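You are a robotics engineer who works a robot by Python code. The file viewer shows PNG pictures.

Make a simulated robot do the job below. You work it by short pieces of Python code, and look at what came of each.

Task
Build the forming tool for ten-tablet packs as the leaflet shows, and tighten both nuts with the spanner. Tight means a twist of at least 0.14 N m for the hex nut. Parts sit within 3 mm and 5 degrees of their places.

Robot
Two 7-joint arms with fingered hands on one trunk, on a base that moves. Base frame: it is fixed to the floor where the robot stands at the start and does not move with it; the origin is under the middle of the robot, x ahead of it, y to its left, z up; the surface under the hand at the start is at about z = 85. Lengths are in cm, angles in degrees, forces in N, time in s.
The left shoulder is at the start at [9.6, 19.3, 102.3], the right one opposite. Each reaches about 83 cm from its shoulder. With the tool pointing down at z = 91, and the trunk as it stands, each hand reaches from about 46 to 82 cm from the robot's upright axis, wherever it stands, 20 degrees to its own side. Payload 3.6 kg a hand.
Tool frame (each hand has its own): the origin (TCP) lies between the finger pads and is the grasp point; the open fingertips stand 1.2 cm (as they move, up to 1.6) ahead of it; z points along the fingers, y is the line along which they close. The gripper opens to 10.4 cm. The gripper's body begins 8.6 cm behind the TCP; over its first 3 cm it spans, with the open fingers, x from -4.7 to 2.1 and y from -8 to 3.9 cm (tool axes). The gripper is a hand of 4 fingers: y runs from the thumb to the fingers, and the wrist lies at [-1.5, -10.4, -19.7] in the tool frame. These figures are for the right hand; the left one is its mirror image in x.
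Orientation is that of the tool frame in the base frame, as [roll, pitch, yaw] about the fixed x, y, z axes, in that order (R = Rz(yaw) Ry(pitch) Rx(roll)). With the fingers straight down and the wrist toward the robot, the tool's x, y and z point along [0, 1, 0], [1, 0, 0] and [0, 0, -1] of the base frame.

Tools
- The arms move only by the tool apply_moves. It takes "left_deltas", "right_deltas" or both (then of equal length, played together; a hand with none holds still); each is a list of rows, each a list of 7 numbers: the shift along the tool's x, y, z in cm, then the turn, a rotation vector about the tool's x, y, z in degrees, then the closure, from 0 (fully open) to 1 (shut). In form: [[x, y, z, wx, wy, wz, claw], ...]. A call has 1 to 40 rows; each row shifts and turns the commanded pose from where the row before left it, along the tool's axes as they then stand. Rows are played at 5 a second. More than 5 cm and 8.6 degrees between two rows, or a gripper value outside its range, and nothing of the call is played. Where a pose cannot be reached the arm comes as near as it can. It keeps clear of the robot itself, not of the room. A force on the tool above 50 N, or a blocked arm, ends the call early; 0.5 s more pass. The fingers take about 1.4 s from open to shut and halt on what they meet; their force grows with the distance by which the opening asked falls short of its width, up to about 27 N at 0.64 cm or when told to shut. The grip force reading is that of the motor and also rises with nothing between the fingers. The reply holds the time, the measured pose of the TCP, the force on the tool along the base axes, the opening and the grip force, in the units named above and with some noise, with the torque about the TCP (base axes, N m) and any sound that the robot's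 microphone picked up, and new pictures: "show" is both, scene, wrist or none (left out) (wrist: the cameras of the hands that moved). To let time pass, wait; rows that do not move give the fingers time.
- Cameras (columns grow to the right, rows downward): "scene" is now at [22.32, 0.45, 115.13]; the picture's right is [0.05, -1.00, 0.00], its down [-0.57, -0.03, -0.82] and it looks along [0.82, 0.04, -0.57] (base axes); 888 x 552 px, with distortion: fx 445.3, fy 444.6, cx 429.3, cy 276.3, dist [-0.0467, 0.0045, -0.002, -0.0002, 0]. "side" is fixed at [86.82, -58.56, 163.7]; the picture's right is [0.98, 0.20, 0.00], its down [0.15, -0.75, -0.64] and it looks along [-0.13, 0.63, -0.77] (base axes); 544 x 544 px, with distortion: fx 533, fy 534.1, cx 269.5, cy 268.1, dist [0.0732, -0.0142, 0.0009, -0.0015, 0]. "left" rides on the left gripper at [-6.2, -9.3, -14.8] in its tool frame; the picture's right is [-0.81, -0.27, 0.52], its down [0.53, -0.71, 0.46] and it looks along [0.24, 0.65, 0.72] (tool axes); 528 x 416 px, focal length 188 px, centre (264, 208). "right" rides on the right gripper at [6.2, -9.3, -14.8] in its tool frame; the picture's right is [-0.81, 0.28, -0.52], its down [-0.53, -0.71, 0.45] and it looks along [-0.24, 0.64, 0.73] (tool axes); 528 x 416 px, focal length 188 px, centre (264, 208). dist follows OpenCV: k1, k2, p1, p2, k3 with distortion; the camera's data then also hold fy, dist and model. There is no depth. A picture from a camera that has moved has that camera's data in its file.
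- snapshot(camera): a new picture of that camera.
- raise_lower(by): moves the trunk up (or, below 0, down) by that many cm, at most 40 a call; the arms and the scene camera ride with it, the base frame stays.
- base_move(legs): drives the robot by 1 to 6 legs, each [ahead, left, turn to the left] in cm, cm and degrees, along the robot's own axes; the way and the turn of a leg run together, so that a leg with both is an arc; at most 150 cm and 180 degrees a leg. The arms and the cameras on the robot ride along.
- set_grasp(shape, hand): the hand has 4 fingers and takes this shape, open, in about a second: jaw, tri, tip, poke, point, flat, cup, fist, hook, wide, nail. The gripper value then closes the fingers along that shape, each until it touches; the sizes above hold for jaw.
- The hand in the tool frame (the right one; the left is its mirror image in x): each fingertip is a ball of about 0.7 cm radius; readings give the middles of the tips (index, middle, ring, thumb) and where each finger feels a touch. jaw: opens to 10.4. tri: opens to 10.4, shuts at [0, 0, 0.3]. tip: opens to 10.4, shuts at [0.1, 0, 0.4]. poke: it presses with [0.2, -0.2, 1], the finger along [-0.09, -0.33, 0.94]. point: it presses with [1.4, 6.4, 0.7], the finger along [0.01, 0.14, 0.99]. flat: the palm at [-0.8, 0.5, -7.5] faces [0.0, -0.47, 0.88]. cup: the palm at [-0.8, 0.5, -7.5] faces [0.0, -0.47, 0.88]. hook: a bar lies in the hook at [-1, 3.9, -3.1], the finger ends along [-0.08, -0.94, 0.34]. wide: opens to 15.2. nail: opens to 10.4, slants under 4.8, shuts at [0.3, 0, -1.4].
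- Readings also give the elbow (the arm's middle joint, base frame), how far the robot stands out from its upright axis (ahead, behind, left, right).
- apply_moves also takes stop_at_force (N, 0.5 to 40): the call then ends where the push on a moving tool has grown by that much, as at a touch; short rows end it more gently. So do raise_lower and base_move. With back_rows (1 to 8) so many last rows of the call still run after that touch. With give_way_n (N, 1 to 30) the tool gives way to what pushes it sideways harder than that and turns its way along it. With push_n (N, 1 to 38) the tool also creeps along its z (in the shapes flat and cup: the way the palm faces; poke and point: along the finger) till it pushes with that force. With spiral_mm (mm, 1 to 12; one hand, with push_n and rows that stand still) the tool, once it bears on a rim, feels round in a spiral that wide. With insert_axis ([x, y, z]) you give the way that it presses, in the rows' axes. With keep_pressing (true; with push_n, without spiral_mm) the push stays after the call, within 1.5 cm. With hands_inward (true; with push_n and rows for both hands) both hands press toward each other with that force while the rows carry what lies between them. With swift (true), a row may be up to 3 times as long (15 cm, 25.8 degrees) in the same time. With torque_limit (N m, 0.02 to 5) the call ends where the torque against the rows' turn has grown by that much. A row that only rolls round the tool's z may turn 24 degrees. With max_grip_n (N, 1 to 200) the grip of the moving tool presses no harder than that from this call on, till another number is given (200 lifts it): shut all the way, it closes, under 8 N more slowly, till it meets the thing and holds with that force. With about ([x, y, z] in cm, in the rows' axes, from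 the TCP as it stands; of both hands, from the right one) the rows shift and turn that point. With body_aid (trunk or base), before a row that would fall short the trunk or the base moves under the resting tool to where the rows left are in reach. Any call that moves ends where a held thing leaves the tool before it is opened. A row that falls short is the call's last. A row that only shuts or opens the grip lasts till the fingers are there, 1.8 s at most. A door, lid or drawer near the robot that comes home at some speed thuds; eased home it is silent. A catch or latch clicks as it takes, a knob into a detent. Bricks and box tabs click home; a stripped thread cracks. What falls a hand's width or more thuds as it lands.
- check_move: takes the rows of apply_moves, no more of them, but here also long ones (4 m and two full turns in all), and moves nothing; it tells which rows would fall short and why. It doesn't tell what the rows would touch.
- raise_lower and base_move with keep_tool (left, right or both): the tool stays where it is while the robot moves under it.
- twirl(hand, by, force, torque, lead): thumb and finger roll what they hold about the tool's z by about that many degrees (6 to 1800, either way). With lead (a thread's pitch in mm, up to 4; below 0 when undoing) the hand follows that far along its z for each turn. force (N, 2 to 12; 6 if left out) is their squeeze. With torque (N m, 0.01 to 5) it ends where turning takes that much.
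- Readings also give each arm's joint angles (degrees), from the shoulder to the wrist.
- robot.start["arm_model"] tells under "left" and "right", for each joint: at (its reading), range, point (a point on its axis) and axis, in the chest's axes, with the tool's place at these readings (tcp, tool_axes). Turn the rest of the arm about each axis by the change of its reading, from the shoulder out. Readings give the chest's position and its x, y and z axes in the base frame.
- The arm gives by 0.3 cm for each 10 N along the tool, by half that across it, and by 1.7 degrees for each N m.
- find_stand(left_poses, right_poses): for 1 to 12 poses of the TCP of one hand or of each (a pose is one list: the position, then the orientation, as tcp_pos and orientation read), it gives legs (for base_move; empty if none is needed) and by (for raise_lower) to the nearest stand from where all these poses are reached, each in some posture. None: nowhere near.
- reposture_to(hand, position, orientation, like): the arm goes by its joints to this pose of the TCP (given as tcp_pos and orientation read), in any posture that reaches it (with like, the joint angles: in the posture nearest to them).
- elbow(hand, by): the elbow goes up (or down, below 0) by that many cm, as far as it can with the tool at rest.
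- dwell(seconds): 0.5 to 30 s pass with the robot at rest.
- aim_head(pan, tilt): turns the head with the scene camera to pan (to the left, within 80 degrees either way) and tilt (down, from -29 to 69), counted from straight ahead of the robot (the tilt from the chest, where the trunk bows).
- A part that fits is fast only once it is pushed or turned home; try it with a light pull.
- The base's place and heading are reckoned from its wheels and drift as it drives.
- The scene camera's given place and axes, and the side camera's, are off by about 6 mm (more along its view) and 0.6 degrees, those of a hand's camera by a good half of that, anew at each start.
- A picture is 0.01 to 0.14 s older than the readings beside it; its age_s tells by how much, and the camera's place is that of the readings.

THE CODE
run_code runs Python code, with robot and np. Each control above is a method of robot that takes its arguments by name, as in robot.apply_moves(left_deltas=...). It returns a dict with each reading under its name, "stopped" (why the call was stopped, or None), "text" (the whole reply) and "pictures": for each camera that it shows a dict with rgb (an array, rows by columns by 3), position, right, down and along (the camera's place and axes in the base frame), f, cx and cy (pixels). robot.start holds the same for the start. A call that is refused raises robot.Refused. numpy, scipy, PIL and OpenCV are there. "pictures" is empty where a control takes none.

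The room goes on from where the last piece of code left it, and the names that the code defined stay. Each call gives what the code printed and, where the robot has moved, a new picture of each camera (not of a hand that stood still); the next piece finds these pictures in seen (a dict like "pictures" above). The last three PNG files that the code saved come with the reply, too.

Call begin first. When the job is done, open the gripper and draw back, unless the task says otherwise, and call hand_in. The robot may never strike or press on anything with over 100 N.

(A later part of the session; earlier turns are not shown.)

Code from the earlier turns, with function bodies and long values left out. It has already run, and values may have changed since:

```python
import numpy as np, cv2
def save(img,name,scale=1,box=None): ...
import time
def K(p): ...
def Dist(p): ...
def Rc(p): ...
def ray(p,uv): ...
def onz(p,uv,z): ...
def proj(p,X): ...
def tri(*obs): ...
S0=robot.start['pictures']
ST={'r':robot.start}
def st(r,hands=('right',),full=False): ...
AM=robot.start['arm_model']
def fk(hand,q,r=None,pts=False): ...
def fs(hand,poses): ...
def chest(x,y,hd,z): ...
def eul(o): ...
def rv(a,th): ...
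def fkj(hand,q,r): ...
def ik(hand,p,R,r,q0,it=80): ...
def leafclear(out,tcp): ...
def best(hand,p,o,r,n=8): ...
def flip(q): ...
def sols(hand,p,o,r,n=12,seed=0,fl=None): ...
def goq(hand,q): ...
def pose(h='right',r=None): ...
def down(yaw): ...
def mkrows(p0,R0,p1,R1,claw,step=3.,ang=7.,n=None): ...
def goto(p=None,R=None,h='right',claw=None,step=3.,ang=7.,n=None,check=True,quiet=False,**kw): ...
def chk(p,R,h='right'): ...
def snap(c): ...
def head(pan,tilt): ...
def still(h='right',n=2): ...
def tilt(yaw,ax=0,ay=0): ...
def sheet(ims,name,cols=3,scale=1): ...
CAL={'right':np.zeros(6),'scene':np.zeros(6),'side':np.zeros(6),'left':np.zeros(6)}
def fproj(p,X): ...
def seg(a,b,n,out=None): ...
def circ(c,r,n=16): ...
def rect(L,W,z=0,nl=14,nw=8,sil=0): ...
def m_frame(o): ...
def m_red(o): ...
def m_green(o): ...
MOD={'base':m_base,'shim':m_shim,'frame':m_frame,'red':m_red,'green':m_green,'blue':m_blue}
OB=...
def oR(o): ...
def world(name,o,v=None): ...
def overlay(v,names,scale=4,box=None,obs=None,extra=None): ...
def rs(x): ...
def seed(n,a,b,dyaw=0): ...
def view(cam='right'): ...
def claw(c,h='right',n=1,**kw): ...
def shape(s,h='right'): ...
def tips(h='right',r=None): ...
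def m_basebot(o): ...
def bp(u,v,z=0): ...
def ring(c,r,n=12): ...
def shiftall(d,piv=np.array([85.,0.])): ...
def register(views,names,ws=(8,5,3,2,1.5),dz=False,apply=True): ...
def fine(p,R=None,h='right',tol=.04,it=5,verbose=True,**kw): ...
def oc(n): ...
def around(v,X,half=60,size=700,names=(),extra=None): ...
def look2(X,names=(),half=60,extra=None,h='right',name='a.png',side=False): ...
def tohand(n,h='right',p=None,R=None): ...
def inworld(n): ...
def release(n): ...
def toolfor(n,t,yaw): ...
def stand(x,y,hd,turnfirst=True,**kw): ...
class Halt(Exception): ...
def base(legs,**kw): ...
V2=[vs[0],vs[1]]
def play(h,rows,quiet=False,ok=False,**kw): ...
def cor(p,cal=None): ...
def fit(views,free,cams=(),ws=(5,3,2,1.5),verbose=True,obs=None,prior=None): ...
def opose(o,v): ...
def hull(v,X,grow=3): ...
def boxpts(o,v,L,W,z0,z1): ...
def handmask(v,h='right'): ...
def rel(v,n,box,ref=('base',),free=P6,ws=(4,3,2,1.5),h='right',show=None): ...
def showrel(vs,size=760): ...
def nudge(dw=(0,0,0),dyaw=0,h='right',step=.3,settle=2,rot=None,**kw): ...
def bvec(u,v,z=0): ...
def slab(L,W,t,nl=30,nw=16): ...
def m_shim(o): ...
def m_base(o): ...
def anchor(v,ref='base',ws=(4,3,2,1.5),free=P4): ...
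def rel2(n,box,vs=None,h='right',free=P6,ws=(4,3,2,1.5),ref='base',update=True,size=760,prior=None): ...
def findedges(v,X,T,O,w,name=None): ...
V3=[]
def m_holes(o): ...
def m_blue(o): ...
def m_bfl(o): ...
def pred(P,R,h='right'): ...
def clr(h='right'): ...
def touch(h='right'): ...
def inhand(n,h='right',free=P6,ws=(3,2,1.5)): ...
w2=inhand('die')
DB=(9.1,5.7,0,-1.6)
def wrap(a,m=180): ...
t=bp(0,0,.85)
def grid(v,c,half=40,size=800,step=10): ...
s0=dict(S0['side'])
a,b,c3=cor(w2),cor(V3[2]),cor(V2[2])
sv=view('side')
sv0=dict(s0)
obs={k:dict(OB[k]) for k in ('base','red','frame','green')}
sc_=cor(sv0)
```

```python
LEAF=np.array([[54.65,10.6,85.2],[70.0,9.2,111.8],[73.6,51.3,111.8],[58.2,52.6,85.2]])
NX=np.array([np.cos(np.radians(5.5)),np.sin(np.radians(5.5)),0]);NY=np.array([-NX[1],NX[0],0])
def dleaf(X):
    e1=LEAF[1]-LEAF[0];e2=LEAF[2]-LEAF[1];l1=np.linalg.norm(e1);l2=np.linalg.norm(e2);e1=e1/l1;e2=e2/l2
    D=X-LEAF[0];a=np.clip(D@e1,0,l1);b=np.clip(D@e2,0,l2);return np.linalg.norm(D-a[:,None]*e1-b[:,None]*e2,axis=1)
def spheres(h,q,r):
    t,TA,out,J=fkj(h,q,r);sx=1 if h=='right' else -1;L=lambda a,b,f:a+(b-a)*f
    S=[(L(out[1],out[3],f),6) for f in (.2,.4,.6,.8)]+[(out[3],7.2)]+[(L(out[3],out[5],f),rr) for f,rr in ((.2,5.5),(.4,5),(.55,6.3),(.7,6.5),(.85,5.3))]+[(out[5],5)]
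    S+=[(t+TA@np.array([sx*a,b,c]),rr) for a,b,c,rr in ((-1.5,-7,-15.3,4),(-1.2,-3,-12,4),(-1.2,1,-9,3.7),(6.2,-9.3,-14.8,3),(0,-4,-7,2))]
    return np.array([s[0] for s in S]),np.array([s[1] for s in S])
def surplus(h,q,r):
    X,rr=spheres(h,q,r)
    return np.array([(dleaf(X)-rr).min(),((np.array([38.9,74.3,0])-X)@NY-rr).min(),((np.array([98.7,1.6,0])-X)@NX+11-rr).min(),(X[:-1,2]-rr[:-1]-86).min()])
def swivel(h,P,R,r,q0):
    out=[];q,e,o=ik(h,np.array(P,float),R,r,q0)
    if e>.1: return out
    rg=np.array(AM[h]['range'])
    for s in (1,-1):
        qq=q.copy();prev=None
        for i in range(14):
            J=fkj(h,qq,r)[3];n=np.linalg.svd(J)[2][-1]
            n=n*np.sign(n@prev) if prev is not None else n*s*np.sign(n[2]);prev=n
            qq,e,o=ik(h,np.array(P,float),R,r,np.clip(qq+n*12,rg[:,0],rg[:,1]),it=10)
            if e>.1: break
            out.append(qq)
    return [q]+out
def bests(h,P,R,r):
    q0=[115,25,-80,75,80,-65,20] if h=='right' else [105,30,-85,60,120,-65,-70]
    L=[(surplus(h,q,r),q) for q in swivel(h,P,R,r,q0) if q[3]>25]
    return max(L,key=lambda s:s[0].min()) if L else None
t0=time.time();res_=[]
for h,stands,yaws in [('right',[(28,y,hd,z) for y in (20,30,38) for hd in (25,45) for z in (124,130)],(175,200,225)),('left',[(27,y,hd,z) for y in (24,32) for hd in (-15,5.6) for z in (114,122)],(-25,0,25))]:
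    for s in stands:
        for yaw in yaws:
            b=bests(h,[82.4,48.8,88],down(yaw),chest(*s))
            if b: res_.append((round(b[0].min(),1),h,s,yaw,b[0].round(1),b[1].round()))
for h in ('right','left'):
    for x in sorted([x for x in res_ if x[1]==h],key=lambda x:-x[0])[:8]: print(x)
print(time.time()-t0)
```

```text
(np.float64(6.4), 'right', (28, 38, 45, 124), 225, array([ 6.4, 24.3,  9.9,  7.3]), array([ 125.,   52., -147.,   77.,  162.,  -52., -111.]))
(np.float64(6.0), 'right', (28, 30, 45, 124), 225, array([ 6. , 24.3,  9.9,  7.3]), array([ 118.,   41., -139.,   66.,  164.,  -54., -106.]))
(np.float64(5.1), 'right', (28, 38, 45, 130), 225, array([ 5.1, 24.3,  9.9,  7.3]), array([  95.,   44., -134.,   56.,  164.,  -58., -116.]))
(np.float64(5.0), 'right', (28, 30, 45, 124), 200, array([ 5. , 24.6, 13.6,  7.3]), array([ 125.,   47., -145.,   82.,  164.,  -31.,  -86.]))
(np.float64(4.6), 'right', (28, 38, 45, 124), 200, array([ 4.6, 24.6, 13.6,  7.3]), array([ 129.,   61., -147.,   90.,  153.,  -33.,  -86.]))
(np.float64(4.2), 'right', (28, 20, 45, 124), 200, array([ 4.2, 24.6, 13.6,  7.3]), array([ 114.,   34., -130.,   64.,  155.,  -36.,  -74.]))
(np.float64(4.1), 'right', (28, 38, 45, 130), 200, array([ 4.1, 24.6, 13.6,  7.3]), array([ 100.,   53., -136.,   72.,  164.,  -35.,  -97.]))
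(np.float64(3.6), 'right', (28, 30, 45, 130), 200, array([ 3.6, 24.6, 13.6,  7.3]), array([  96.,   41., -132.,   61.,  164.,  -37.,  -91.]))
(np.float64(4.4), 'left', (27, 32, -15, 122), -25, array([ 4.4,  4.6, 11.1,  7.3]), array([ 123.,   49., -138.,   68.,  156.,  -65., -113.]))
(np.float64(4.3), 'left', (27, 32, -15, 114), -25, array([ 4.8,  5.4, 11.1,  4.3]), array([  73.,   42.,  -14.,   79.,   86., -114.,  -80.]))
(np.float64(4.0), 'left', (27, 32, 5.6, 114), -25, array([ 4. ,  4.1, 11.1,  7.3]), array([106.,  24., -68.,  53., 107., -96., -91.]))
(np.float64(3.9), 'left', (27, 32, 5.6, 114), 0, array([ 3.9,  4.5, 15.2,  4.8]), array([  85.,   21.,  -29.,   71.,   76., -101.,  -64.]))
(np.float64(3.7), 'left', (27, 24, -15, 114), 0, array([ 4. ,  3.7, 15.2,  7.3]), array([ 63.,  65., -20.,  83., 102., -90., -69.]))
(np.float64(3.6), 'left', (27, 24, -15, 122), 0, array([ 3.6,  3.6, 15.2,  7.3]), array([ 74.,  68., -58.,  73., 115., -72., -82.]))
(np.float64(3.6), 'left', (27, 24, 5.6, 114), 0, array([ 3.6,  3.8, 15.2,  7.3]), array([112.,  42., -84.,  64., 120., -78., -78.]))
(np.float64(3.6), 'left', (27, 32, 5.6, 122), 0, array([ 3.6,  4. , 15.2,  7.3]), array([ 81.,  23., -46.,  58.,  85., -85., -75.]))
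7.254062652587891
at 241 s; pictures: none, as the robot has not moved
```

```python
goto([90,-12,100],150);clr()
r=robot.elbow(hand='right',by=12);ST['r']=r;clr();print(r['stopped'],r['right_tcp_pos'])
for dz in (-4,4):
    nudge([0,0,dz],step=.5);clr()
nudge([-5,3,0],20,step=.5);clr()
still(n=15);clr()
```

```text
right t 242.5 pos [89.93, -11.92, 100.18] ori [179.9, -0.1, 149.8] F [0.3, -0.1, 0.0] T [-0.01, 0.01, -0.04] open 6.47 grip 0.0
elbow [64.39, -36.5, 107.29] [110.1, 78.6, -50.9, 95.3, 101.4, -80.4, -17.6] [30.4 35.9 33.6 31.3]
elbow [62.78, -37.43, 111.94] [163.0, 80.2, -112.9, 95.4, 110.7, -70.1, -20.6] [30.4 35.8 33.5 31.3]
None [89.89, -11.9, 99.93]
right t 246.5 pos [90.07, -11.94, 95.97] ori [179.8, 0.0, 149.9] F [-0.7, -0.8, 0.6] T [0.03, 0.0, -0.03] open 6.47 grip 0.1
elbow [62.44, -37.61, 109.99] [155.4, 82.4, -109.4, 97.6, 108.6, -66.0, -21.4] [30.2 35.3 33.5 32.4]
right t 248.6 pos [90.0, -11.95, 100.02] ori [179.8, 0.0, 149.9] F [0.9, -0.4, -0.4] T [0.0, -0.02, 0.01] open 6.47 grip 0.0
elbow [63.33, -37.06, 110.57] [157.8, 80.3, -104.6, 94.8, 109.8, -72.8, -19.9] [30.1 35.9 33.6 31.4]
right t 251.5 pos [85.05, -8.96, 100.1] ori [180.0, -0.4, 169.9] F [-1.1, 0.1, 0.3] T [-0.01, -0.01, -0.01] open 6.47 grip 0.1
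elbow [63.84, -36.62, 110.43] [155.8, 79.5, -100.9, 99.0, 119.6, -77.7, -33.2] [29.7 33.2 30.  26.6]
elbow [63.84, -36.62, 110.43] [155.8, 79.5, -100.9, 99.0, 119.6, -77.7, -33.2] [29.7 33.2 30.  26.6]
at 255 s; pictures: scene, right, side
```

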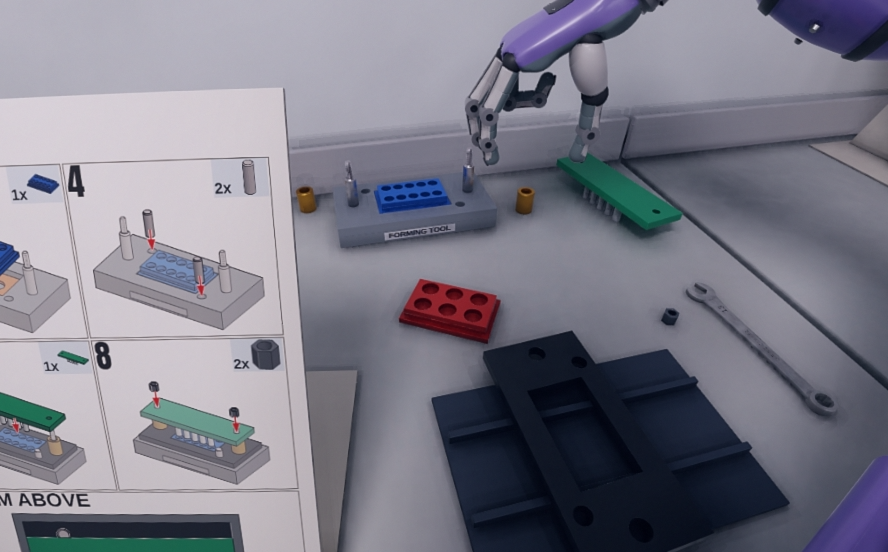

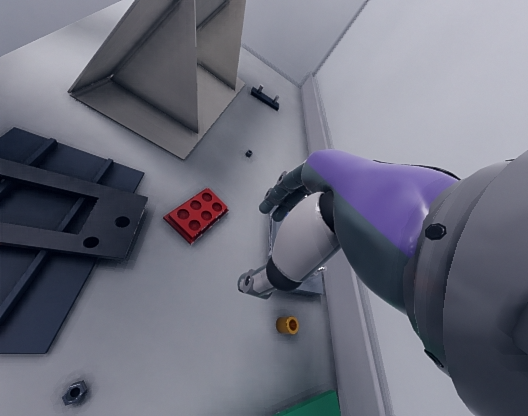

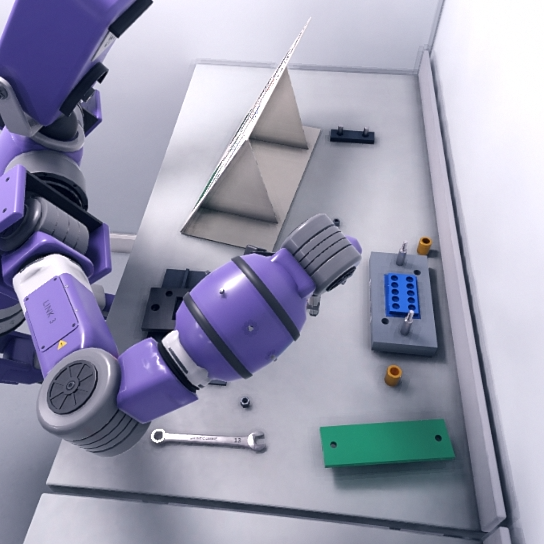

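```python
goto([82,-18,104],170)
stand(6,2,5.5,turnfirst=False)
r=robot.raise_lower(by=16);ST['r']=r;print(r['chest position'],r['stopped'],r['right_tcp_pos'],r['stands out']);clr()
def lookat(campos,target,up=(0,0,1),h='right',roll=0):
    sx=1 if h=='right' else -1
    Rm=np.array([[-0.81*sx,0.28,-0.52],[-0.53*sx,-0.71,0.45],[-0.24*sx,0.64,0.73]]);
    if h=='left': Rm[0]=[-0.81,-0.27,0.52]
    U,_,Vt=np.linalg.svd(Rm);Rm=U@Vt
    a=np.array(target,float)-campos;a/=np.linalg.norm(a);rt=np.cross(a,up);rt/=np.linalg.norm(rt);dn=np.cross(a,rt)
    C=rv(np.array([0,0,1.]),np.radians(roll))@np.array([rt,dn,a]);R=C.T@Rm
    return np.array(campos)-R@np.array([6.2*sx,-9.3,-14.8]),R
for P,R in [([42,-22,103],tilt(230,15,0)),([40,-25,103],tilt(215,20,10))]:
    pred(P,R);chk(P,R)
```

```text
right t 255.9 pos [81.94, -18.01, 103.93] ori [179.7, 0.2, 170.4] F [0.0, -0.7, -1.3] T [0.03, -0.02, -0.03] open 6.47 grip 0.1
base [5.86, 1.49, 5.2] None 258.7 [12.76, 2.37, 108.11] [50.27, -34.21, 103.91]
[9.49, 1.98, 123.89] None [50.34, -34.36, 119.85] [47.5, 26.0, 39.1, 59.6]
elbow [22.39, -46.61, 123.41] [96.2, 81.9, -40.3, 91.3, 114.9, -96.1, -37.9] [61.  64.3 59.5 48.3]
pred [ 42 -22 103] 0 [  82.   71.  -51.  122.  109. -101.  -83.] elbow [ 27. -45. 118.] [60.9 42.3 40.7 37.6]
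every row is in reach
right fingertips at the last pose, as now bent (base frame): [[38.6, -20.2, 101.7], [39.7, -18.9, 101.7], [42.9, -19.5, 108.7], [45.0, -24.5, 103.8]]
pred [ 40 -25 103] 0 [  82.   73.  -53.  123.  107. -104.  -65.] elbow [ 26. -45. 119.] [61.  43.1 41.9 41.1]
every row is in reach
right fingertips at the last pose, as now bent (base frame): [[37.1, -22.6, 101.5], [38.5, -21.7, 101.2], [42.1, -22.0, 108.1], [42.3, -28.1, 104.2]]
at 261 s; pictures: scene, right, left, side
```

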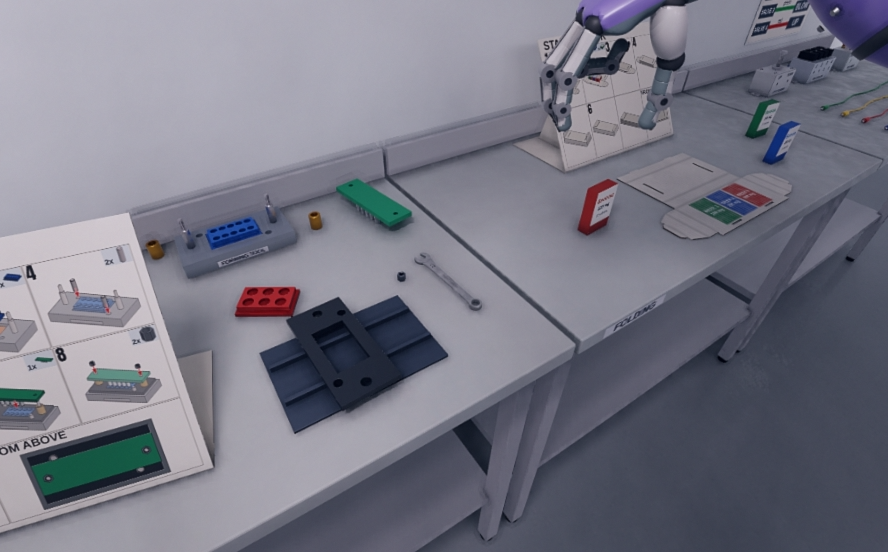

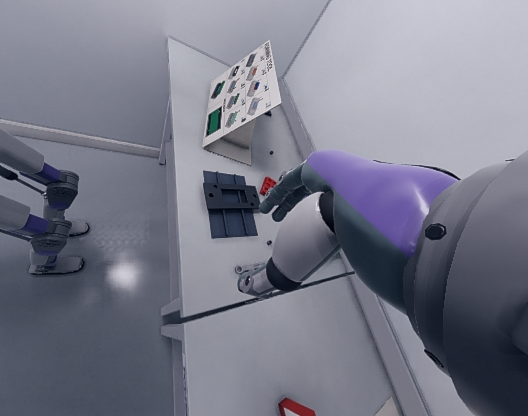

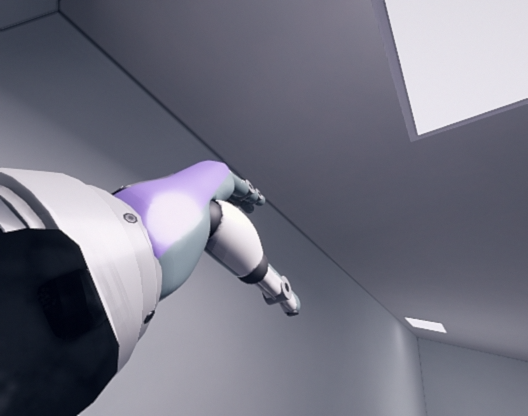

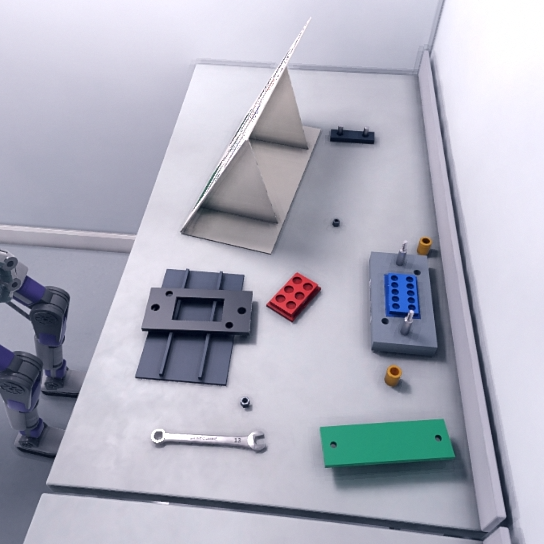

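```python
VB=[]
for P,R in [([44,-28,106],tilt(235,20,0)),([36,-38,100],tilt(215,25,10))]:
    c=chk(P,R)
    if 'every row' in c['text']:
        goto(P,R);still();VB.append(view())
def rframe(a,l,z):
    x,y,h=ST['r']['robot x, y, heading'];return np.array([x,y,0])+eul([0,0,h])@np.array([a,l,z])
ex=np.array([rframe(a,l,83) for a in (0,5,10,15,20) for l in (-20,-15,-10,-5,0,5,10,15,20)])
sheet([overlay(v,[],2,box=(0,0,400,416),extra=ex) for v in VB],'a.png',2)
```

```text
every row is in reach
right fingertips at the last pose, as now bent (base frame): [[40.6, -26.6, 104.4], [41.6, -25.2, 104.4], [44.4, -25.2, 111.6], [47.2, -30.1, 107.2]]
right t 264.4 pos [44.02, -27.81, 106.04] ori [-160.1, -0.2, -125.0] F [-0.1, 0.4, 0.1] T [-0.03, 0.0, 0.02] open 6.47 grip 0.1
every row is in reach
right fingertips at the last pose, as now bent (base frame): [[33.2, -35.9, 98.2], [34.6, -34.9, 97.9], [37.8, -34.8, 104.9], [38.2, -41.1, 101.4]]
right t 266.5 pos [35.85, -38.14, 99.98] ori [-155.0, -9.5, -147.0] F [-0.1, 0.1, 0.2] T [0.02, 0.01, 0.04] open 6.47 grip 0.1
at 267 s; pictures: scene, right, side, a.png
```

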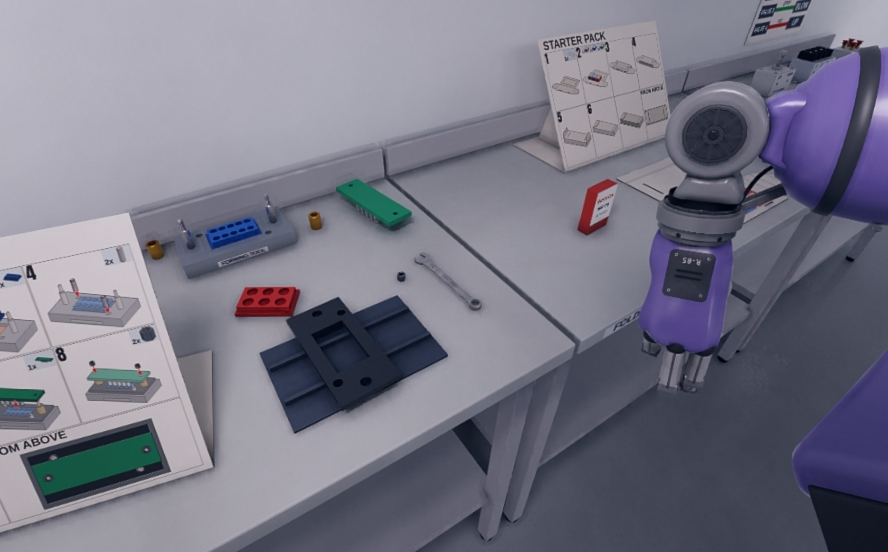

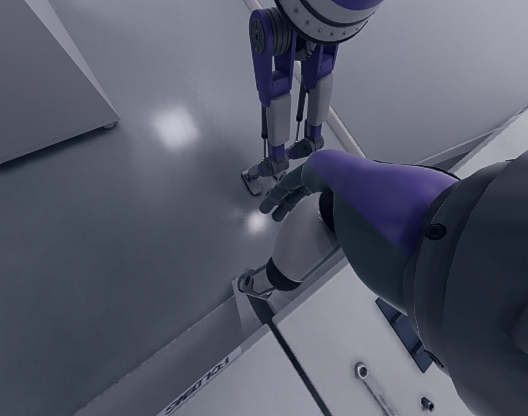

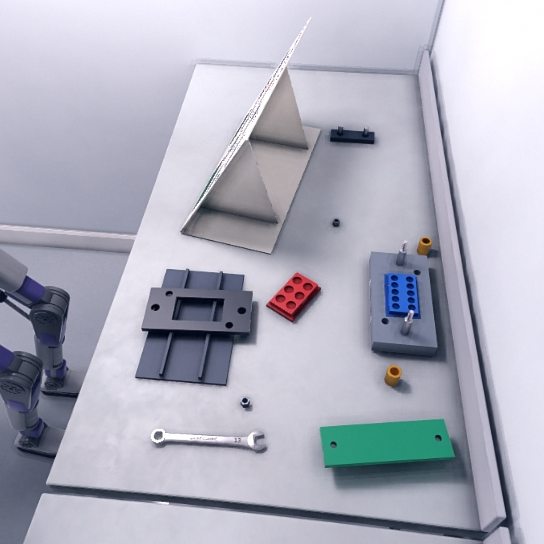

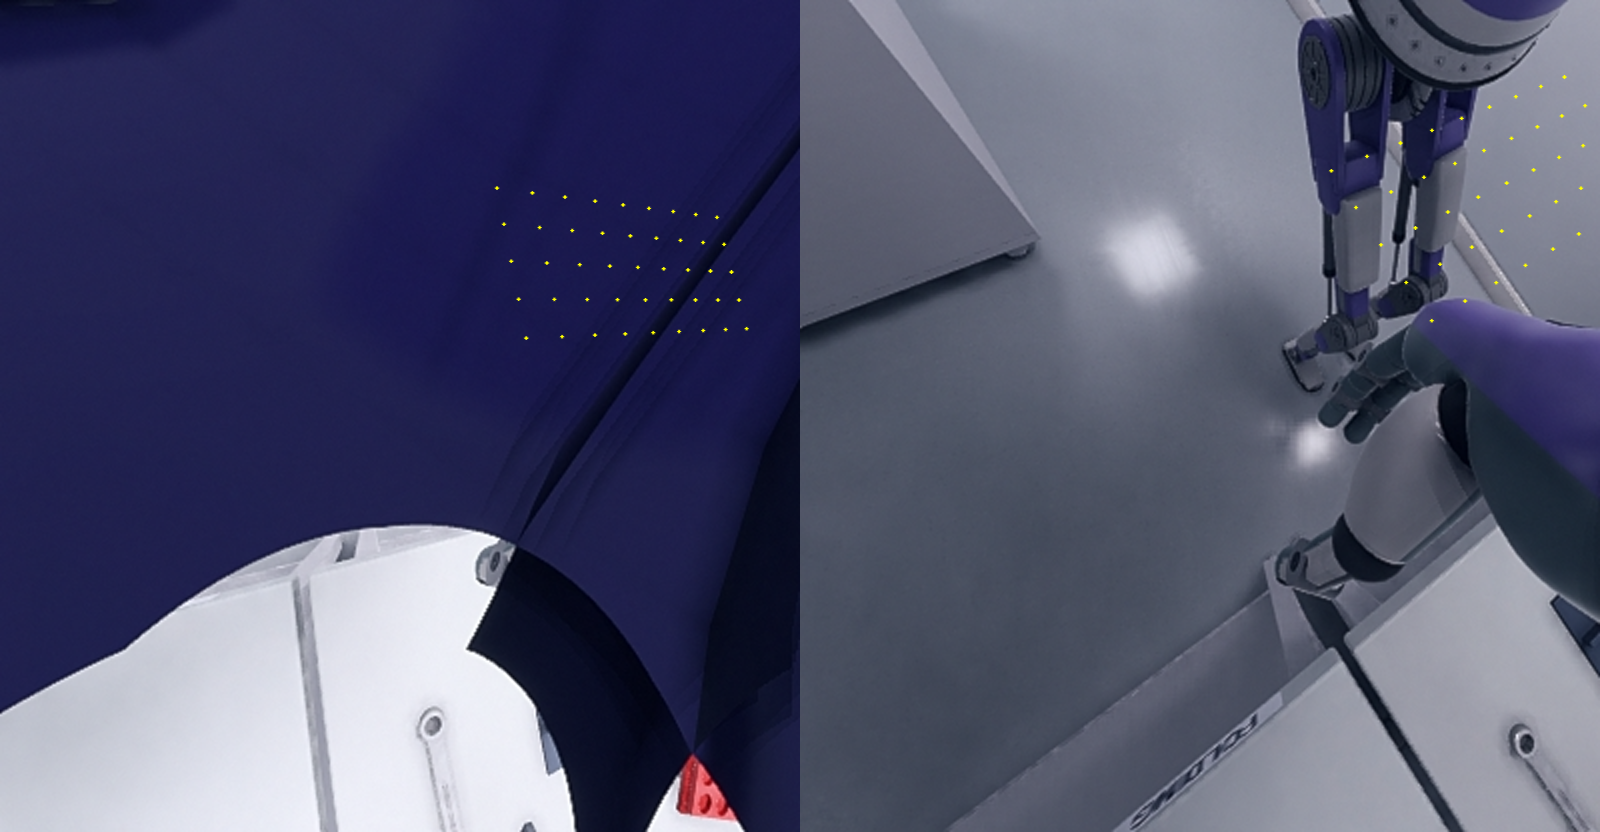

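```python
def edgex(y): return 46.4-0.0963*(y-.7)
def bests(h,P,R,r,q0=None):
    q0=q0 or [115,40,-120,75,-30,55,60]
    L=[(surplus(h,q,r),q) for q in swivel(h,P,R,r,q0) if q[3]>25]
    return max(L,key=lambda s:s[0].min()) if L else None
t0=time.time();res_=[]
for y in (15,25,35):
  for hd in (15,30,45,60):
    for z in (120,125,130):
        s=(round(edgex(y)-13),y,hd,z);ch=chest(*s)
        lp=surplus('left',[168,8,0,40,70,-60,38],ch)[1]
        for yaw in (190,210,230):
            b=[bests('right',P,down(yaw),ch) for P in ([82.4,48.8,88],[88.4,49.5,88])]
            if all(b): res_.append((round(min(b[0][0].min(),b[1][0].min()),1),s,yaw,round(lp,1),b[0][0].round(1),b[1][0].round(1),b[0][1].round(),b[1][1].round()))
for x in sorted(res_,key=lambda x:-x[0])[:10]: print(*x)
print()
for x in sorted([x for x in res_ if x[3]>4],key=lambda x:-x[0])[:10]: print(*x)
print(time.time()-t0)
```

```text
6.0 (32, 15, 60, 125) 190 23.0 [ 6.  24.8 15.4  7.3] [ 7.4 24.7  9.3  7.3] [ 114.   53. -130.   83.  -58.   20.  147.] [ 118.   43. -147.   66.   -5.   26.  103.]
6.0 (31, 25, 60, 125) 210 12.9 [ 7.8 24.4 12.   7.3] [ 7.4 24.3  6.   7.3] [ 125.   62. -147.   87.  -24.   31.   94.] [ 120.   56. -147.   68.  -10.   42.   81.]
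6.0 (31, 25, 60, 130) 210 19.0 [ 7.2 24.4 12.   7.3] [ 6.9 24.3  6.   7.3] [ 104.   51. -147.   72.   -1.   33.   75.] [  90.   49. -128.   49.  -13.   49.   80.]
6.0 (30, 35, 45, 125) 210 1.1 [ 6.5 24.5 12.   7.3] [ 7.3 24.3  6.   7.3] [ 124.   52. -147.   85.  -17.   36.   83.] [ 118.   46. -147.   65.   -6.   48.   74.]
6.0 (30, 35, 60, 125) 210 2.9 [ 6.5 24.4 12.   7.3] [ 6.5 24.3  6.   7.3] [ 132.   82. -147.   95.  -43.   38.   98.] [ 120.   75. -138.   77.  -30.   47.   85.]
6.0 (30, 35, 60, 130) 210 8.9 [ 7.  24.4 12.   7.3] [ 9.7 24.3  6.   7.3] [ 108.   68. -147.   82.  -15.   33.   76.] [ 101.   61. -147.   62.   -2.   46.   66.]
5.9 (32, 15, 60, 125) 210 23.0 [ 7.4 24.4 12.   7.3] [ 5.9 24.4  6.   7.3] [ 119.   43. -146.   71.   -6.   32.   90.] [ 112.   38. -147.   49.    3.   48.   83.]
5.9 (31, 25, 60, 125) 190 12.9 [ 5.9 24.8 15.4  7.3] [ 7.8 24.7  9.3  7.3] [ 128.   67. -147.   97.  -52.   16.  135.] [ 124.   62. -147.   81.  -22.   24.  106.]
5.8 (31, 25, 45, 125) 210 11.2 [ 6.6 24.4 12.   7.3] [ 5.8 24.3  6.   7.3] [ 116.   38. -139.   73.  -17.   36.   91.] [ 112.   29. -147.   50.    2.   51.   78.]
5.8 (30, 35, 45, 130) 210 6.3 [ 5.8 24.5 12.   7.3] [ 5.8 24.3  6.   7.3] [ 103.   43. -147.   69.   -1.   39.   70.] [  95.   35. -147.   42.    6.   56.   67.]

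6.0 (32, 15, 60, 125) 190 23.0 [ 6.  24.8 15.4  7.3] [ 7.4 24.7  9.3  7.3] [ 114.   53. -130.   83.  -58.   20.  147.] [ 118.   43. -147.   66.   -5.   26.  103.]
6.0 (31, 25, 60, 125) 210 12.9 [ 7.8 24.4 12.   7.3] [ 7.4 24.3  6.   7.3] [ 125.   62. -147.   87.  -24.   31.   94.] [ 120.   56. -147.   68.  -10.   42.   81.]
6.0 (31, 25, 60, 130) 210 19.0 [ 7.2 24.4 12.   7.3] [ 6.9 24.3  6.   7.3] [ 104.   51. -147.   72.   -1.   33.   75.] [  90.   49. -128.   49.  -13.   49.   80.]
6.0 (30, 35, 60, 130) 210 8.9 [ 7.  24.4 12.   7.3] [ 9.7 24.3  6.   7.3] [ 108.   68. -147.   82.  -15.   33.   76.] [ 101.   61. -147.   62.   -2.   46.   66.]
5.9 (32, 15, 60, 125) 210 23.0 [ 7.4 24.4 12.   7.3] [ 5.9 24.4  6.   7.3] [ 119.   43. -146.   71.   -6.   32.   90.] [ 112.   38. -147.   49.    3.   48.   83.]
5.9 (31, 25, 60, 125) 190 12.9 [ 5.9 24.8 15.4  7.3] [ 7.8 24.7  9.3  7.3] [ 128.   67. -147.   97.  -52.   16.  135.] [ 124.   62. -147.   81.  -22.   24.  106.]
5.8 (31, 25, 45, 125) 210 11.2 [ 6.6 24.4 12.   7.3] [ 5.8 24.3  6.   7.3] [ 116.   38. -139.   73.  -17.   36.   91.] [ 112.   29. -147.   50.    2.   51.   78.]
5.8 (30, 35, 45, 130) 210 6.3 [ 5.8 24.5 12.   7.3] [ 5.8 24.3  6.   7.3] [ 103.   43. -147.   69.   -1.   39.   70.] [  95.   35. -147.   42.    6.   56.   67.]
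5.5 (31, 25, 60, 130) 190 19.0 [ 5.5 24.8 15.4  7.3] [ 8.5 24.7  9.3  7.3] [ 107.   55. -147.   83.   -6.   13.   93.] [ 102.   51. -147.   65.    6.   27.   85.]
5.2 (31, 25, 45, 125) 190 11.2 [ 5.2 24.8 15.4  7.3] [ 7.7 24.6  9.3  7.3] [ 117.   44. -135.   85.  -41.   20.  128.] [ 117.   35. -146.   67.   -3.   29.   96.]
17.23705291748047
at 267 s; pictures: none, as the robot has not moved
```

```python
v=cor(VB[1]);x,y,h=ST['r']['robot x, y, heading'];Rr=eul([0,0,h])
def onl(p,uv,l):
    o,d=ray(p,uv);o=Rr.T@(o-[x,y,0]);d=Rr.T@d;return o+d*(l-o[1])/d[1]
for l in (-14,-17): print('hip',onl(v,(257,35),l),'knee',onl(v,(270,166),l))
print('drum front',onl(v,(335,44),0),onl(v,(380,0),0))
for s in [(29,22,55,125),(29,22,65,125),(29.5,17,65,125)]:
    ch=chest(*s);print(s,'left',surplus('left',[168,8,0,40,70,-60,38],ch))
    for P,yaw in (([82.4,48.8,88],210),([88.4,49.5,88],200),([82.4,48.8,93],210)):
        L=sorted(swivel('right',P,down(yaw),ch,[115,40,-120,75,-30,55,60]),key=lambda q:q[2])
        print('  ',P,yaw,[(int(q[2]),round(float(surplus('right',q,ch)[0]),1)) for q in L[::3]],L[0].round() if L else None)
```

```text
hip [-12.47 -14.    82.64] knee [  8.08 -14.    48.84]
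hip [ -8.92 -17.    85.95] knee [  9.67 -17.    55.38]
drum front [-0.87  0.   85.89] [ 2.84 -0.   96.41]
(29, 22, 55, 125) left [51.42 15.06 74.48 37.92]
   [82.4, 48.8, 88] 210 [(-146, 6.3), (-146, 6.3), (-146, 6.3), (-146, 6.3), (-146, 6.4), (-126, 5.6), (-102, 2.7), (-77, -0.4), (-50, -3.9), (-25, -4.4)] [ 120.   45. -147.   72.   -7.   36.   85.]
   [88.4, 49.5, 88] 200 [(-146, 6.6), (-146, 6.6), (-146, 6.6), (-146, 6.6), (-144, 6.4), (-123, 4.4), (-99, 2.0), (-73, -0.8), (-47, -3.7), (-21, -4.1)] [ 115.   43. -147.   57.   -0.   41.   86.]
   [82.4, 48.8, 93] 210 [(-147, 7.0), (-146, 7.0), (-146, 7.0), (-146, 7.0), (-146, 7.0), (-129, 7.0), (-105, 4.9), (-78, 1.6), (-52, -2.0), (-26, -4.6)] [ 128.   48. -147.   77.  -15.   39.   93.]
(29, 22, 65, 125) left [53.66 16.6  79.23 37.92]
   [82.4, 48.8, 88] 210 [(-146, 7.1), (-146, 7.1), (-146, 7.1), (-146, 7.1), (-146, 7.1), (-130, 6.4), (-105, 4.1), (-78, 1.9), (-51, -0.7), (-25, -4.5)] [ 124.   64. -147.   81.  -20.   34.   91.]
   [88.4, 49.5, 88] 200 [(-147, 7.4), (-146, 7.3), (-146, 7.3), (-146, 7.3), (-146, 7.3), (-127, 5.6), (-102, 3.5), (-75, 1.2), (-48, -1.5), (-22, -5.1)] [ 120.   61. -147.   68.  -10.   37.   90.]
   [82.4, 48.8, 93] 210 [(-146, 7.0), (-146, 7.0), (-146, 7.0), (-146, 7.0), (-146, 7.0), (-134, 7.0), (-108, 5.8), (-81, 3.7), (-54, 1.4), (-28, -2.1)] [ 134.   68. -147.   85.  -32.   39.  103.]
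(29.5, 17, 65, 125) left [52.86 21.63 79.21 37.92]
   [82.4, 48.8, 88] 210 [(-147, 6.9), (-146, 6.9), (-146, 6.9), (-146, 6.9), (-146, 6.9), (-128, 6.0), (-104, 3.6), (-77, 0.9), (-50, -2.3), (-25, -5.9)] [ 121.   54. -147.   73.  -11.   34.   89.]
   [88.4, 49.5, 88] 200 [(-146, 6.8), (-146, 6.8), (-146, 6.8), (-146, 6.8), (-146, 6.8), (-125, 5.0), (-100, 2.8), (-74, 0.3), (-47, -2.7), (-21, -5.5)] [ 117.   51. -147.   60.   -3.   38.   90.]
   [82.4, 48.8, 93] 210 [(-146, 7.0), (-146, 7.0), (-146, 7.0), (-146, 7.0), (-146, 7.0), (-132, 7.0), (-107, 5.6), (-80, 2.9), (-53, -0.1), (-27, -4.3)] [ 130.   58. -147.   78.  -22.   37.  100.]
at 267 s; pictures: none, as the robot has not moved
```

```python
goto([48,-36,112],180)
r=goq('left',[167,9,0,42,70,-60,38])
r=ST['r']
Rw=down(210-62+r['robot x, y, heading'][2]);P=rframe(46,-37,120)
L=swivel('right',P,Rw,r,[124,60,-140,80,-20,35,90]);qh=min(L,key=lambda q:abs(q[2]+125));print(P,qh.round(),fkj('right',qh,r)[2][[3,5]])
q=np.array(r['right_joint angles']);print(q)
for f in np.linspace(0,1,7):
    t,TA,out,J=fkj('right',q+(qh-q)*f,r);print(t,out[3],out[5])
```

```text
right t 268.8 pos [47.94, -35.95, 112.05] ori [180.0, -0.1, 179.9] F [1.0, 0.4, 0.0] T [-0.02, 0.0, -0.01] open 6.47 grip 0.1
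left t 270.2 pos [29.16, 13.34, 190.97] ori [82.7, 25.4, 6.1] F [-0.8, -0.1, 0.2] T [-0.01, 0.02, 0.04] open 10.38 grip 0.0
[167.0, 7.9, 2.5, 41.8, 67.4, -60.7, 37.5] [24.31, 27.53, 149.91] [9.41, 2.19, 123.88] [43.6, 26.0, 35.0, 60.7]
[ 55.03 -31.19 120.  ] [ 162.   73. -123.   84.  -51.   82.  133.] [[ 24.36 -45.   130.88]
 [ 51.66 -41.2  139.73]]
[  80.6   82.   -37.9   86.8  121.8 -102.2  -71.9]
[ 48.04 -35.8  112.01] [ 22.32 -46.73 121.92] [ 49.53 -46.18 131.78]
[ 61.07 -41.12 112.72] [ 23.49 -46.36 122.57] [ 50.73 -44.77 132.23]
[ 71.36 -45.09 122.55] [ 24.48 -45.99 123.67] [ 51.71 -43.35 133.13]
[ 74.64 -40.2  135.53] [ 25.18 -45.64 125.15] [ 52.37 -42.13 134.42]
[ 70.8  -28.58 139.14] [ 25.44 -45.35 126.94] [ 52.62 -41.27 136.02]
[ 63.55 -23.14 130.04] [ 25.19 -45.13 128.9 ] [ 52.4  -40.92 137.83]
[ 55.03 -31.19 120.  ] [ 24.36 -45.   130.88] [ 51.66 -41.2  139.73]
at 270 s; pictures: scene, right, left, side
```

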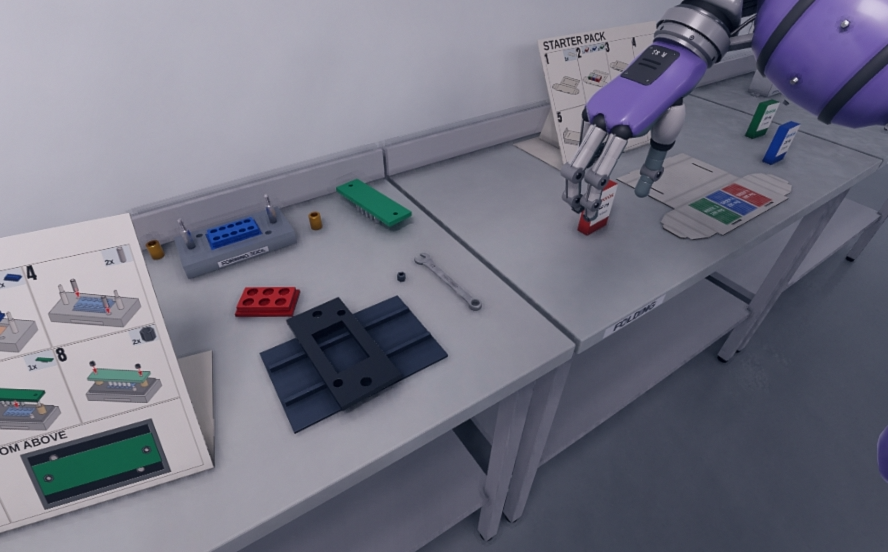

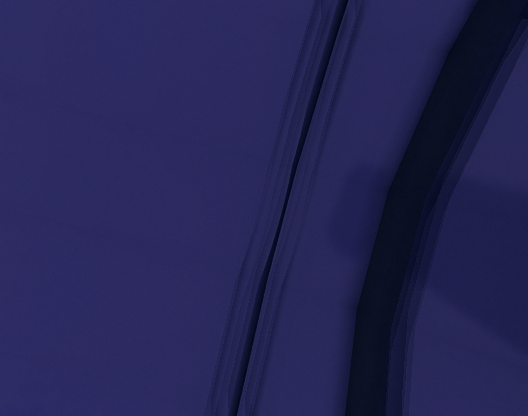

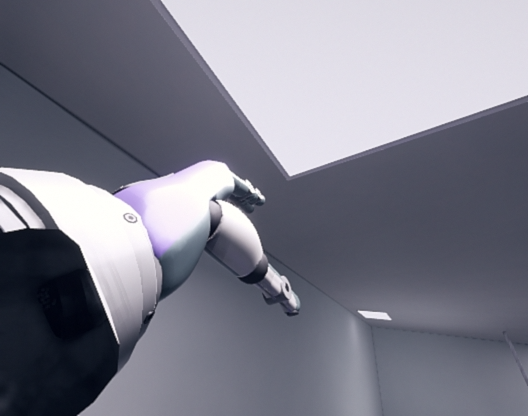

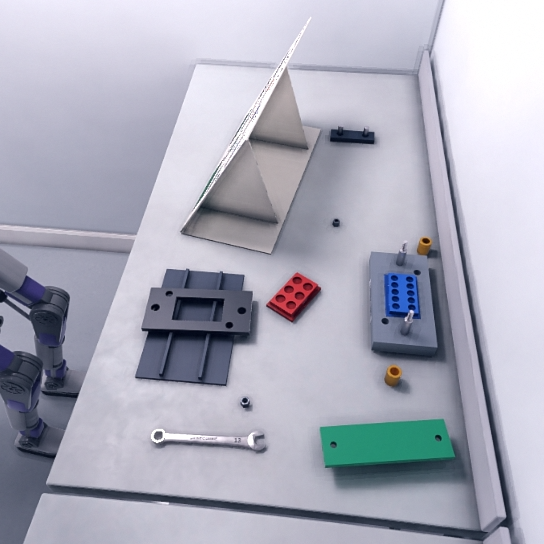

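```python
goq('right',q+(qh-q)*.5);goq('right',qh)
shape('tip');claw(.7,n=2)
print('legs',onz(cor(view('scene')),(488,537),0))
stand(18,-13,62)
st(ST['r']);clr();print(surplus('right',ST['r']['right_joint angles'],ST['r']),surplus('left',ST['r']['left_joint angles'],ST['r']))
p=head(-60,68)
```

```text
right t 272.7 pos [74.55, -40.2, 135.63] ori [113.6, 21.8, 89.7] F [0.1, -0.5, 0.3] T [0.05, -0.03, 0.06] open 6.47 grip 0.1
[118.9, 77.3, -77.6, 85.5, 36.8, -11.1, 28.5] [25.38, -45.46, 124.81] [9.35, 2.11, 123.94] [67.7, 26.0, 35.0, 58.7]
right t 275.2 pos [54.99, -31.36, 120.2] ori [180.0, 0.3, 152.9] F [-0.3, 0.4, -0.6] T [0.0, 0.0, 0.03] open 6.45 grip 0.0
[159.4, 73.7, -118.8, 84.1, -52.3, 82.4, 133.8] [24.47, -45.22, 130.43] [9.37, 2.06, 123.88] [51.3, 26.0, 35.0, 57.7]
right t 278.2 pos [55.0, -31.32, 120.23] ori [179.8, 0.2, 153.1] F [0.0, -0.7, -0.8] T [0.01, 0.01, 0.0] open 2.94 grip 0.0
legs [ 54.79 -35.27   0.  ]
base [18.1, -13.05, 62.7] None 282.7 [20.02, -9.8, 123.81] [72.64, 10.59, 120.16]
right t 282.7 pos [72.64, 10.59, 120.16] ori [179.8, 0.4, -149.7] F [0.1, 0.4, 1.1] T [-0.01, 0.0, 0.02] open 2.92 grip 0.1
elbow [67.85, -22.56, 130.6] [159.3, 73.6, -118.8, 84.1, -52.2, 82.4, 133.6] [35.7 29.2 24.7  8.4]
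[13.81 61.6  25.31 32.5 ] [59.51 47.04 90.48 36.47]
at 284 s; pictures: scene, right, left, side
```

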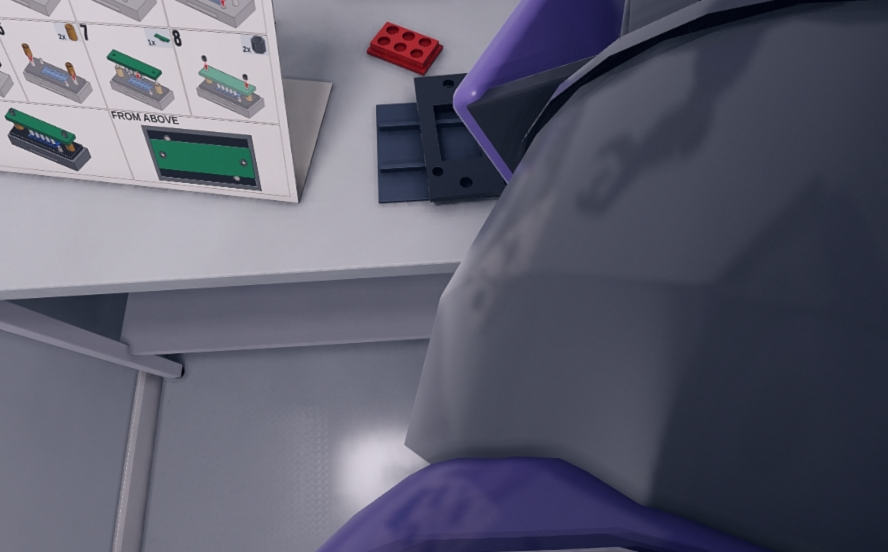

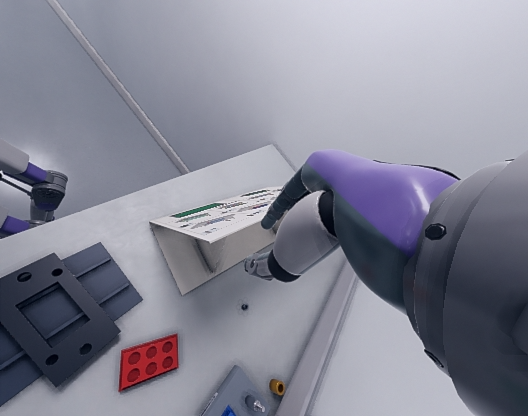

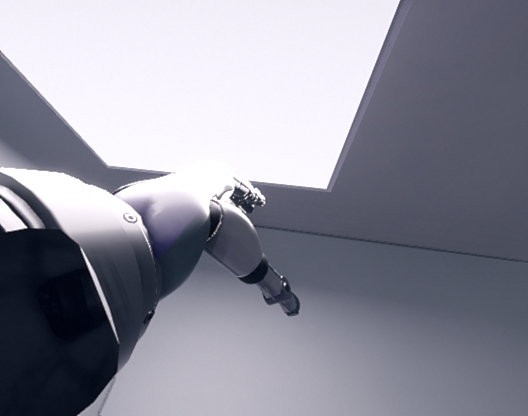

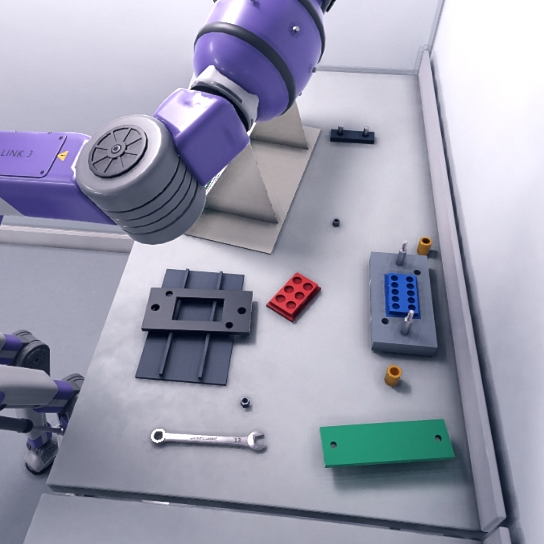

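```python
def sur():
    r=ST['r'];print('q',r['right_joint angles'],'elbow',r['right_elbow'],'surplus',surplus('right',r['right_joint angles'],r),'chest',r['chest position'])
stand(30.5,-12,62.7);sur()
p=pose()[0]
goto([86,12,108],210,step=2);sur()
goto([86,12,98],210,step=2);sur()
head(-45,45)
```

```text
base [30.44, -11.95, 62.7] None 286.2 [32.33, -8.52, 123.82] [85.0, 11.68, 120.14]
q [159.3, 73.6, -118.8, 84.1, -52.2, 82.4, 133.7] elbow [80.13, -21.4, 130.39] surplus [19.31 61.6  12.94 32.54] chest [32.33, -8.52, 123.82]
right t 288.1 pos [86.02, 11.88, 108.06] ori [179.9, 0.3, -149.7] F [-0.2, 0.0, 0.1] T [0.03, -0.01, 0.02] open 2.92 grip 0.1
q [144.2, 79.4, -118.8, 89.7, -55.5, 68.8, 126.3] elbow [80.73, -22.96, 125.98] surplus [13.18 61.59 12.01 27.32] chest [32.3, -8.6, 123.69]
right t 289.6 pos [86.05, 12.1, 97.94] ori [-180.0, -0.2, -150.3] F [0.2, -0.8, -0.3] T [0.02, 0.01, -0.01] open 2.92 grip 0.1
q [130.6, 78.6, -121.4, 89.3, -53.1, 55.0, 118.2] elbow [81.02, -22.13, 124.21] surplus [13.08 61.36 12.   17.27] chest [32.31, -8.61, 123.69]
at 291 s; pictures: scene, right, left, side
```

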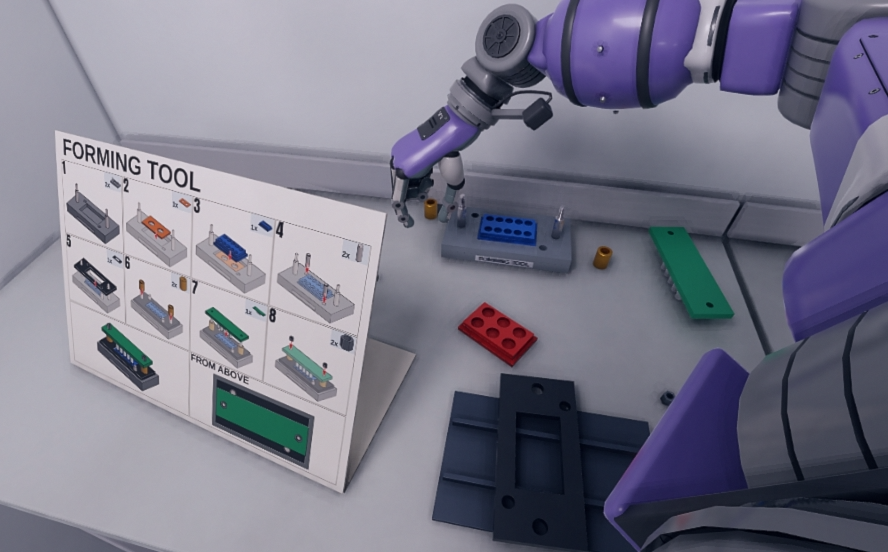

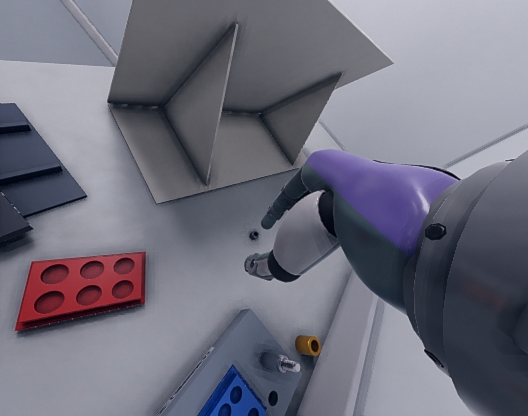

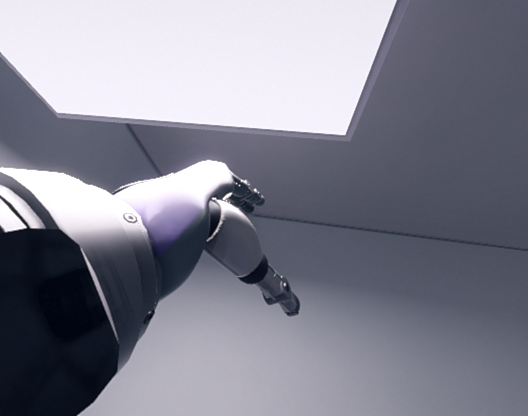

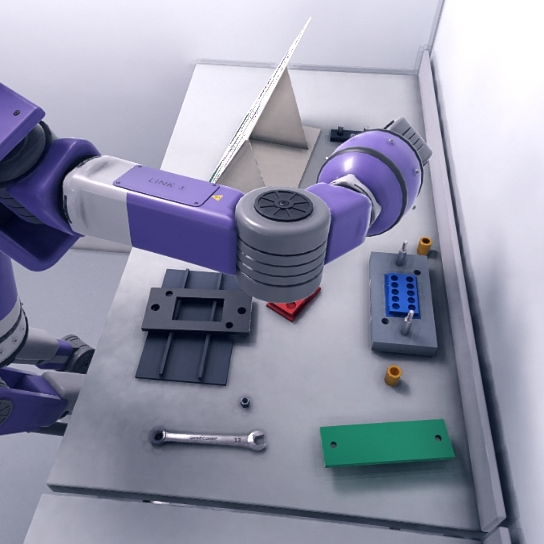

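```python
def reg(pan=None,tl=None,names=('base','red','frame','green')):
    if pan is not None: head(pan,tl)
    robot.dwell(seconds=.5);v=view('scene');v['mask']=handmask(v)
    if 'base' in names: v['masks']={'base':hull(v,boxpts(OB['die'],v,9.3,5.9,0,-1),2)}
    for n in names:
        pass
    return v,register([v],list(names))
OB['holder']=dict(x=85.35,y=49.2,z=86.1,yaw=6.,L=10.,W=2.8,a=3.,r=.7)
def m_holder(o): return slab(o['L'],o['W'],1.1,20,8)
MOD['holder']=m_holder
v,d=reg()
sheet([overlay(v,['base','red','frame','green'],1000)],'a.png',1)
r=robot.elbow(hand='right',by=3);ST['r']=r;sur()
r=ST['r']
for s in (10,20,28,34):
    ch={'chest axes':r['chest axes'],'chest position':np.array(r['chest position'])+NY*s}
    print(s,fkj('right',r['right_joint angles'],ch)[0],surplus('right',r['right_joint angles'],ch),surplus('left',r['left_joint angles'],ch))
```

```text
drift [0.02 0.76 0.59] n 408 mad 0.14
q [145.1, 75.1, -141.8, 89.0, -45.3, 50.5, 113.5] elbow [80.85, -21.07, 126.65] surplus [13.05 61.28 12.02 17.3 ] chest [32.25, -8.65, 124.03]
10 [84.95 22.06 98.01] [11.03 51.28 12.02 17.3 ] [49.72 36.86 78.06 36.64]
20 [84.   32.02 98.01] [ 9.24 41.28 12.02 17.3 ] [51.28 26.86 78.06 36.64]
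28 [83.23 39.98 98.01] [ 7.8  33.28 12.02 17.3 ] [52.53 18.86 78.06 36.64]
34 [82.65 45.95 98.01] [ 6.72 27.28 12.02 17.3 ] [53.47 12.86 78.06 36.64]
at 293 s; pictures: scene, side, a.png
```

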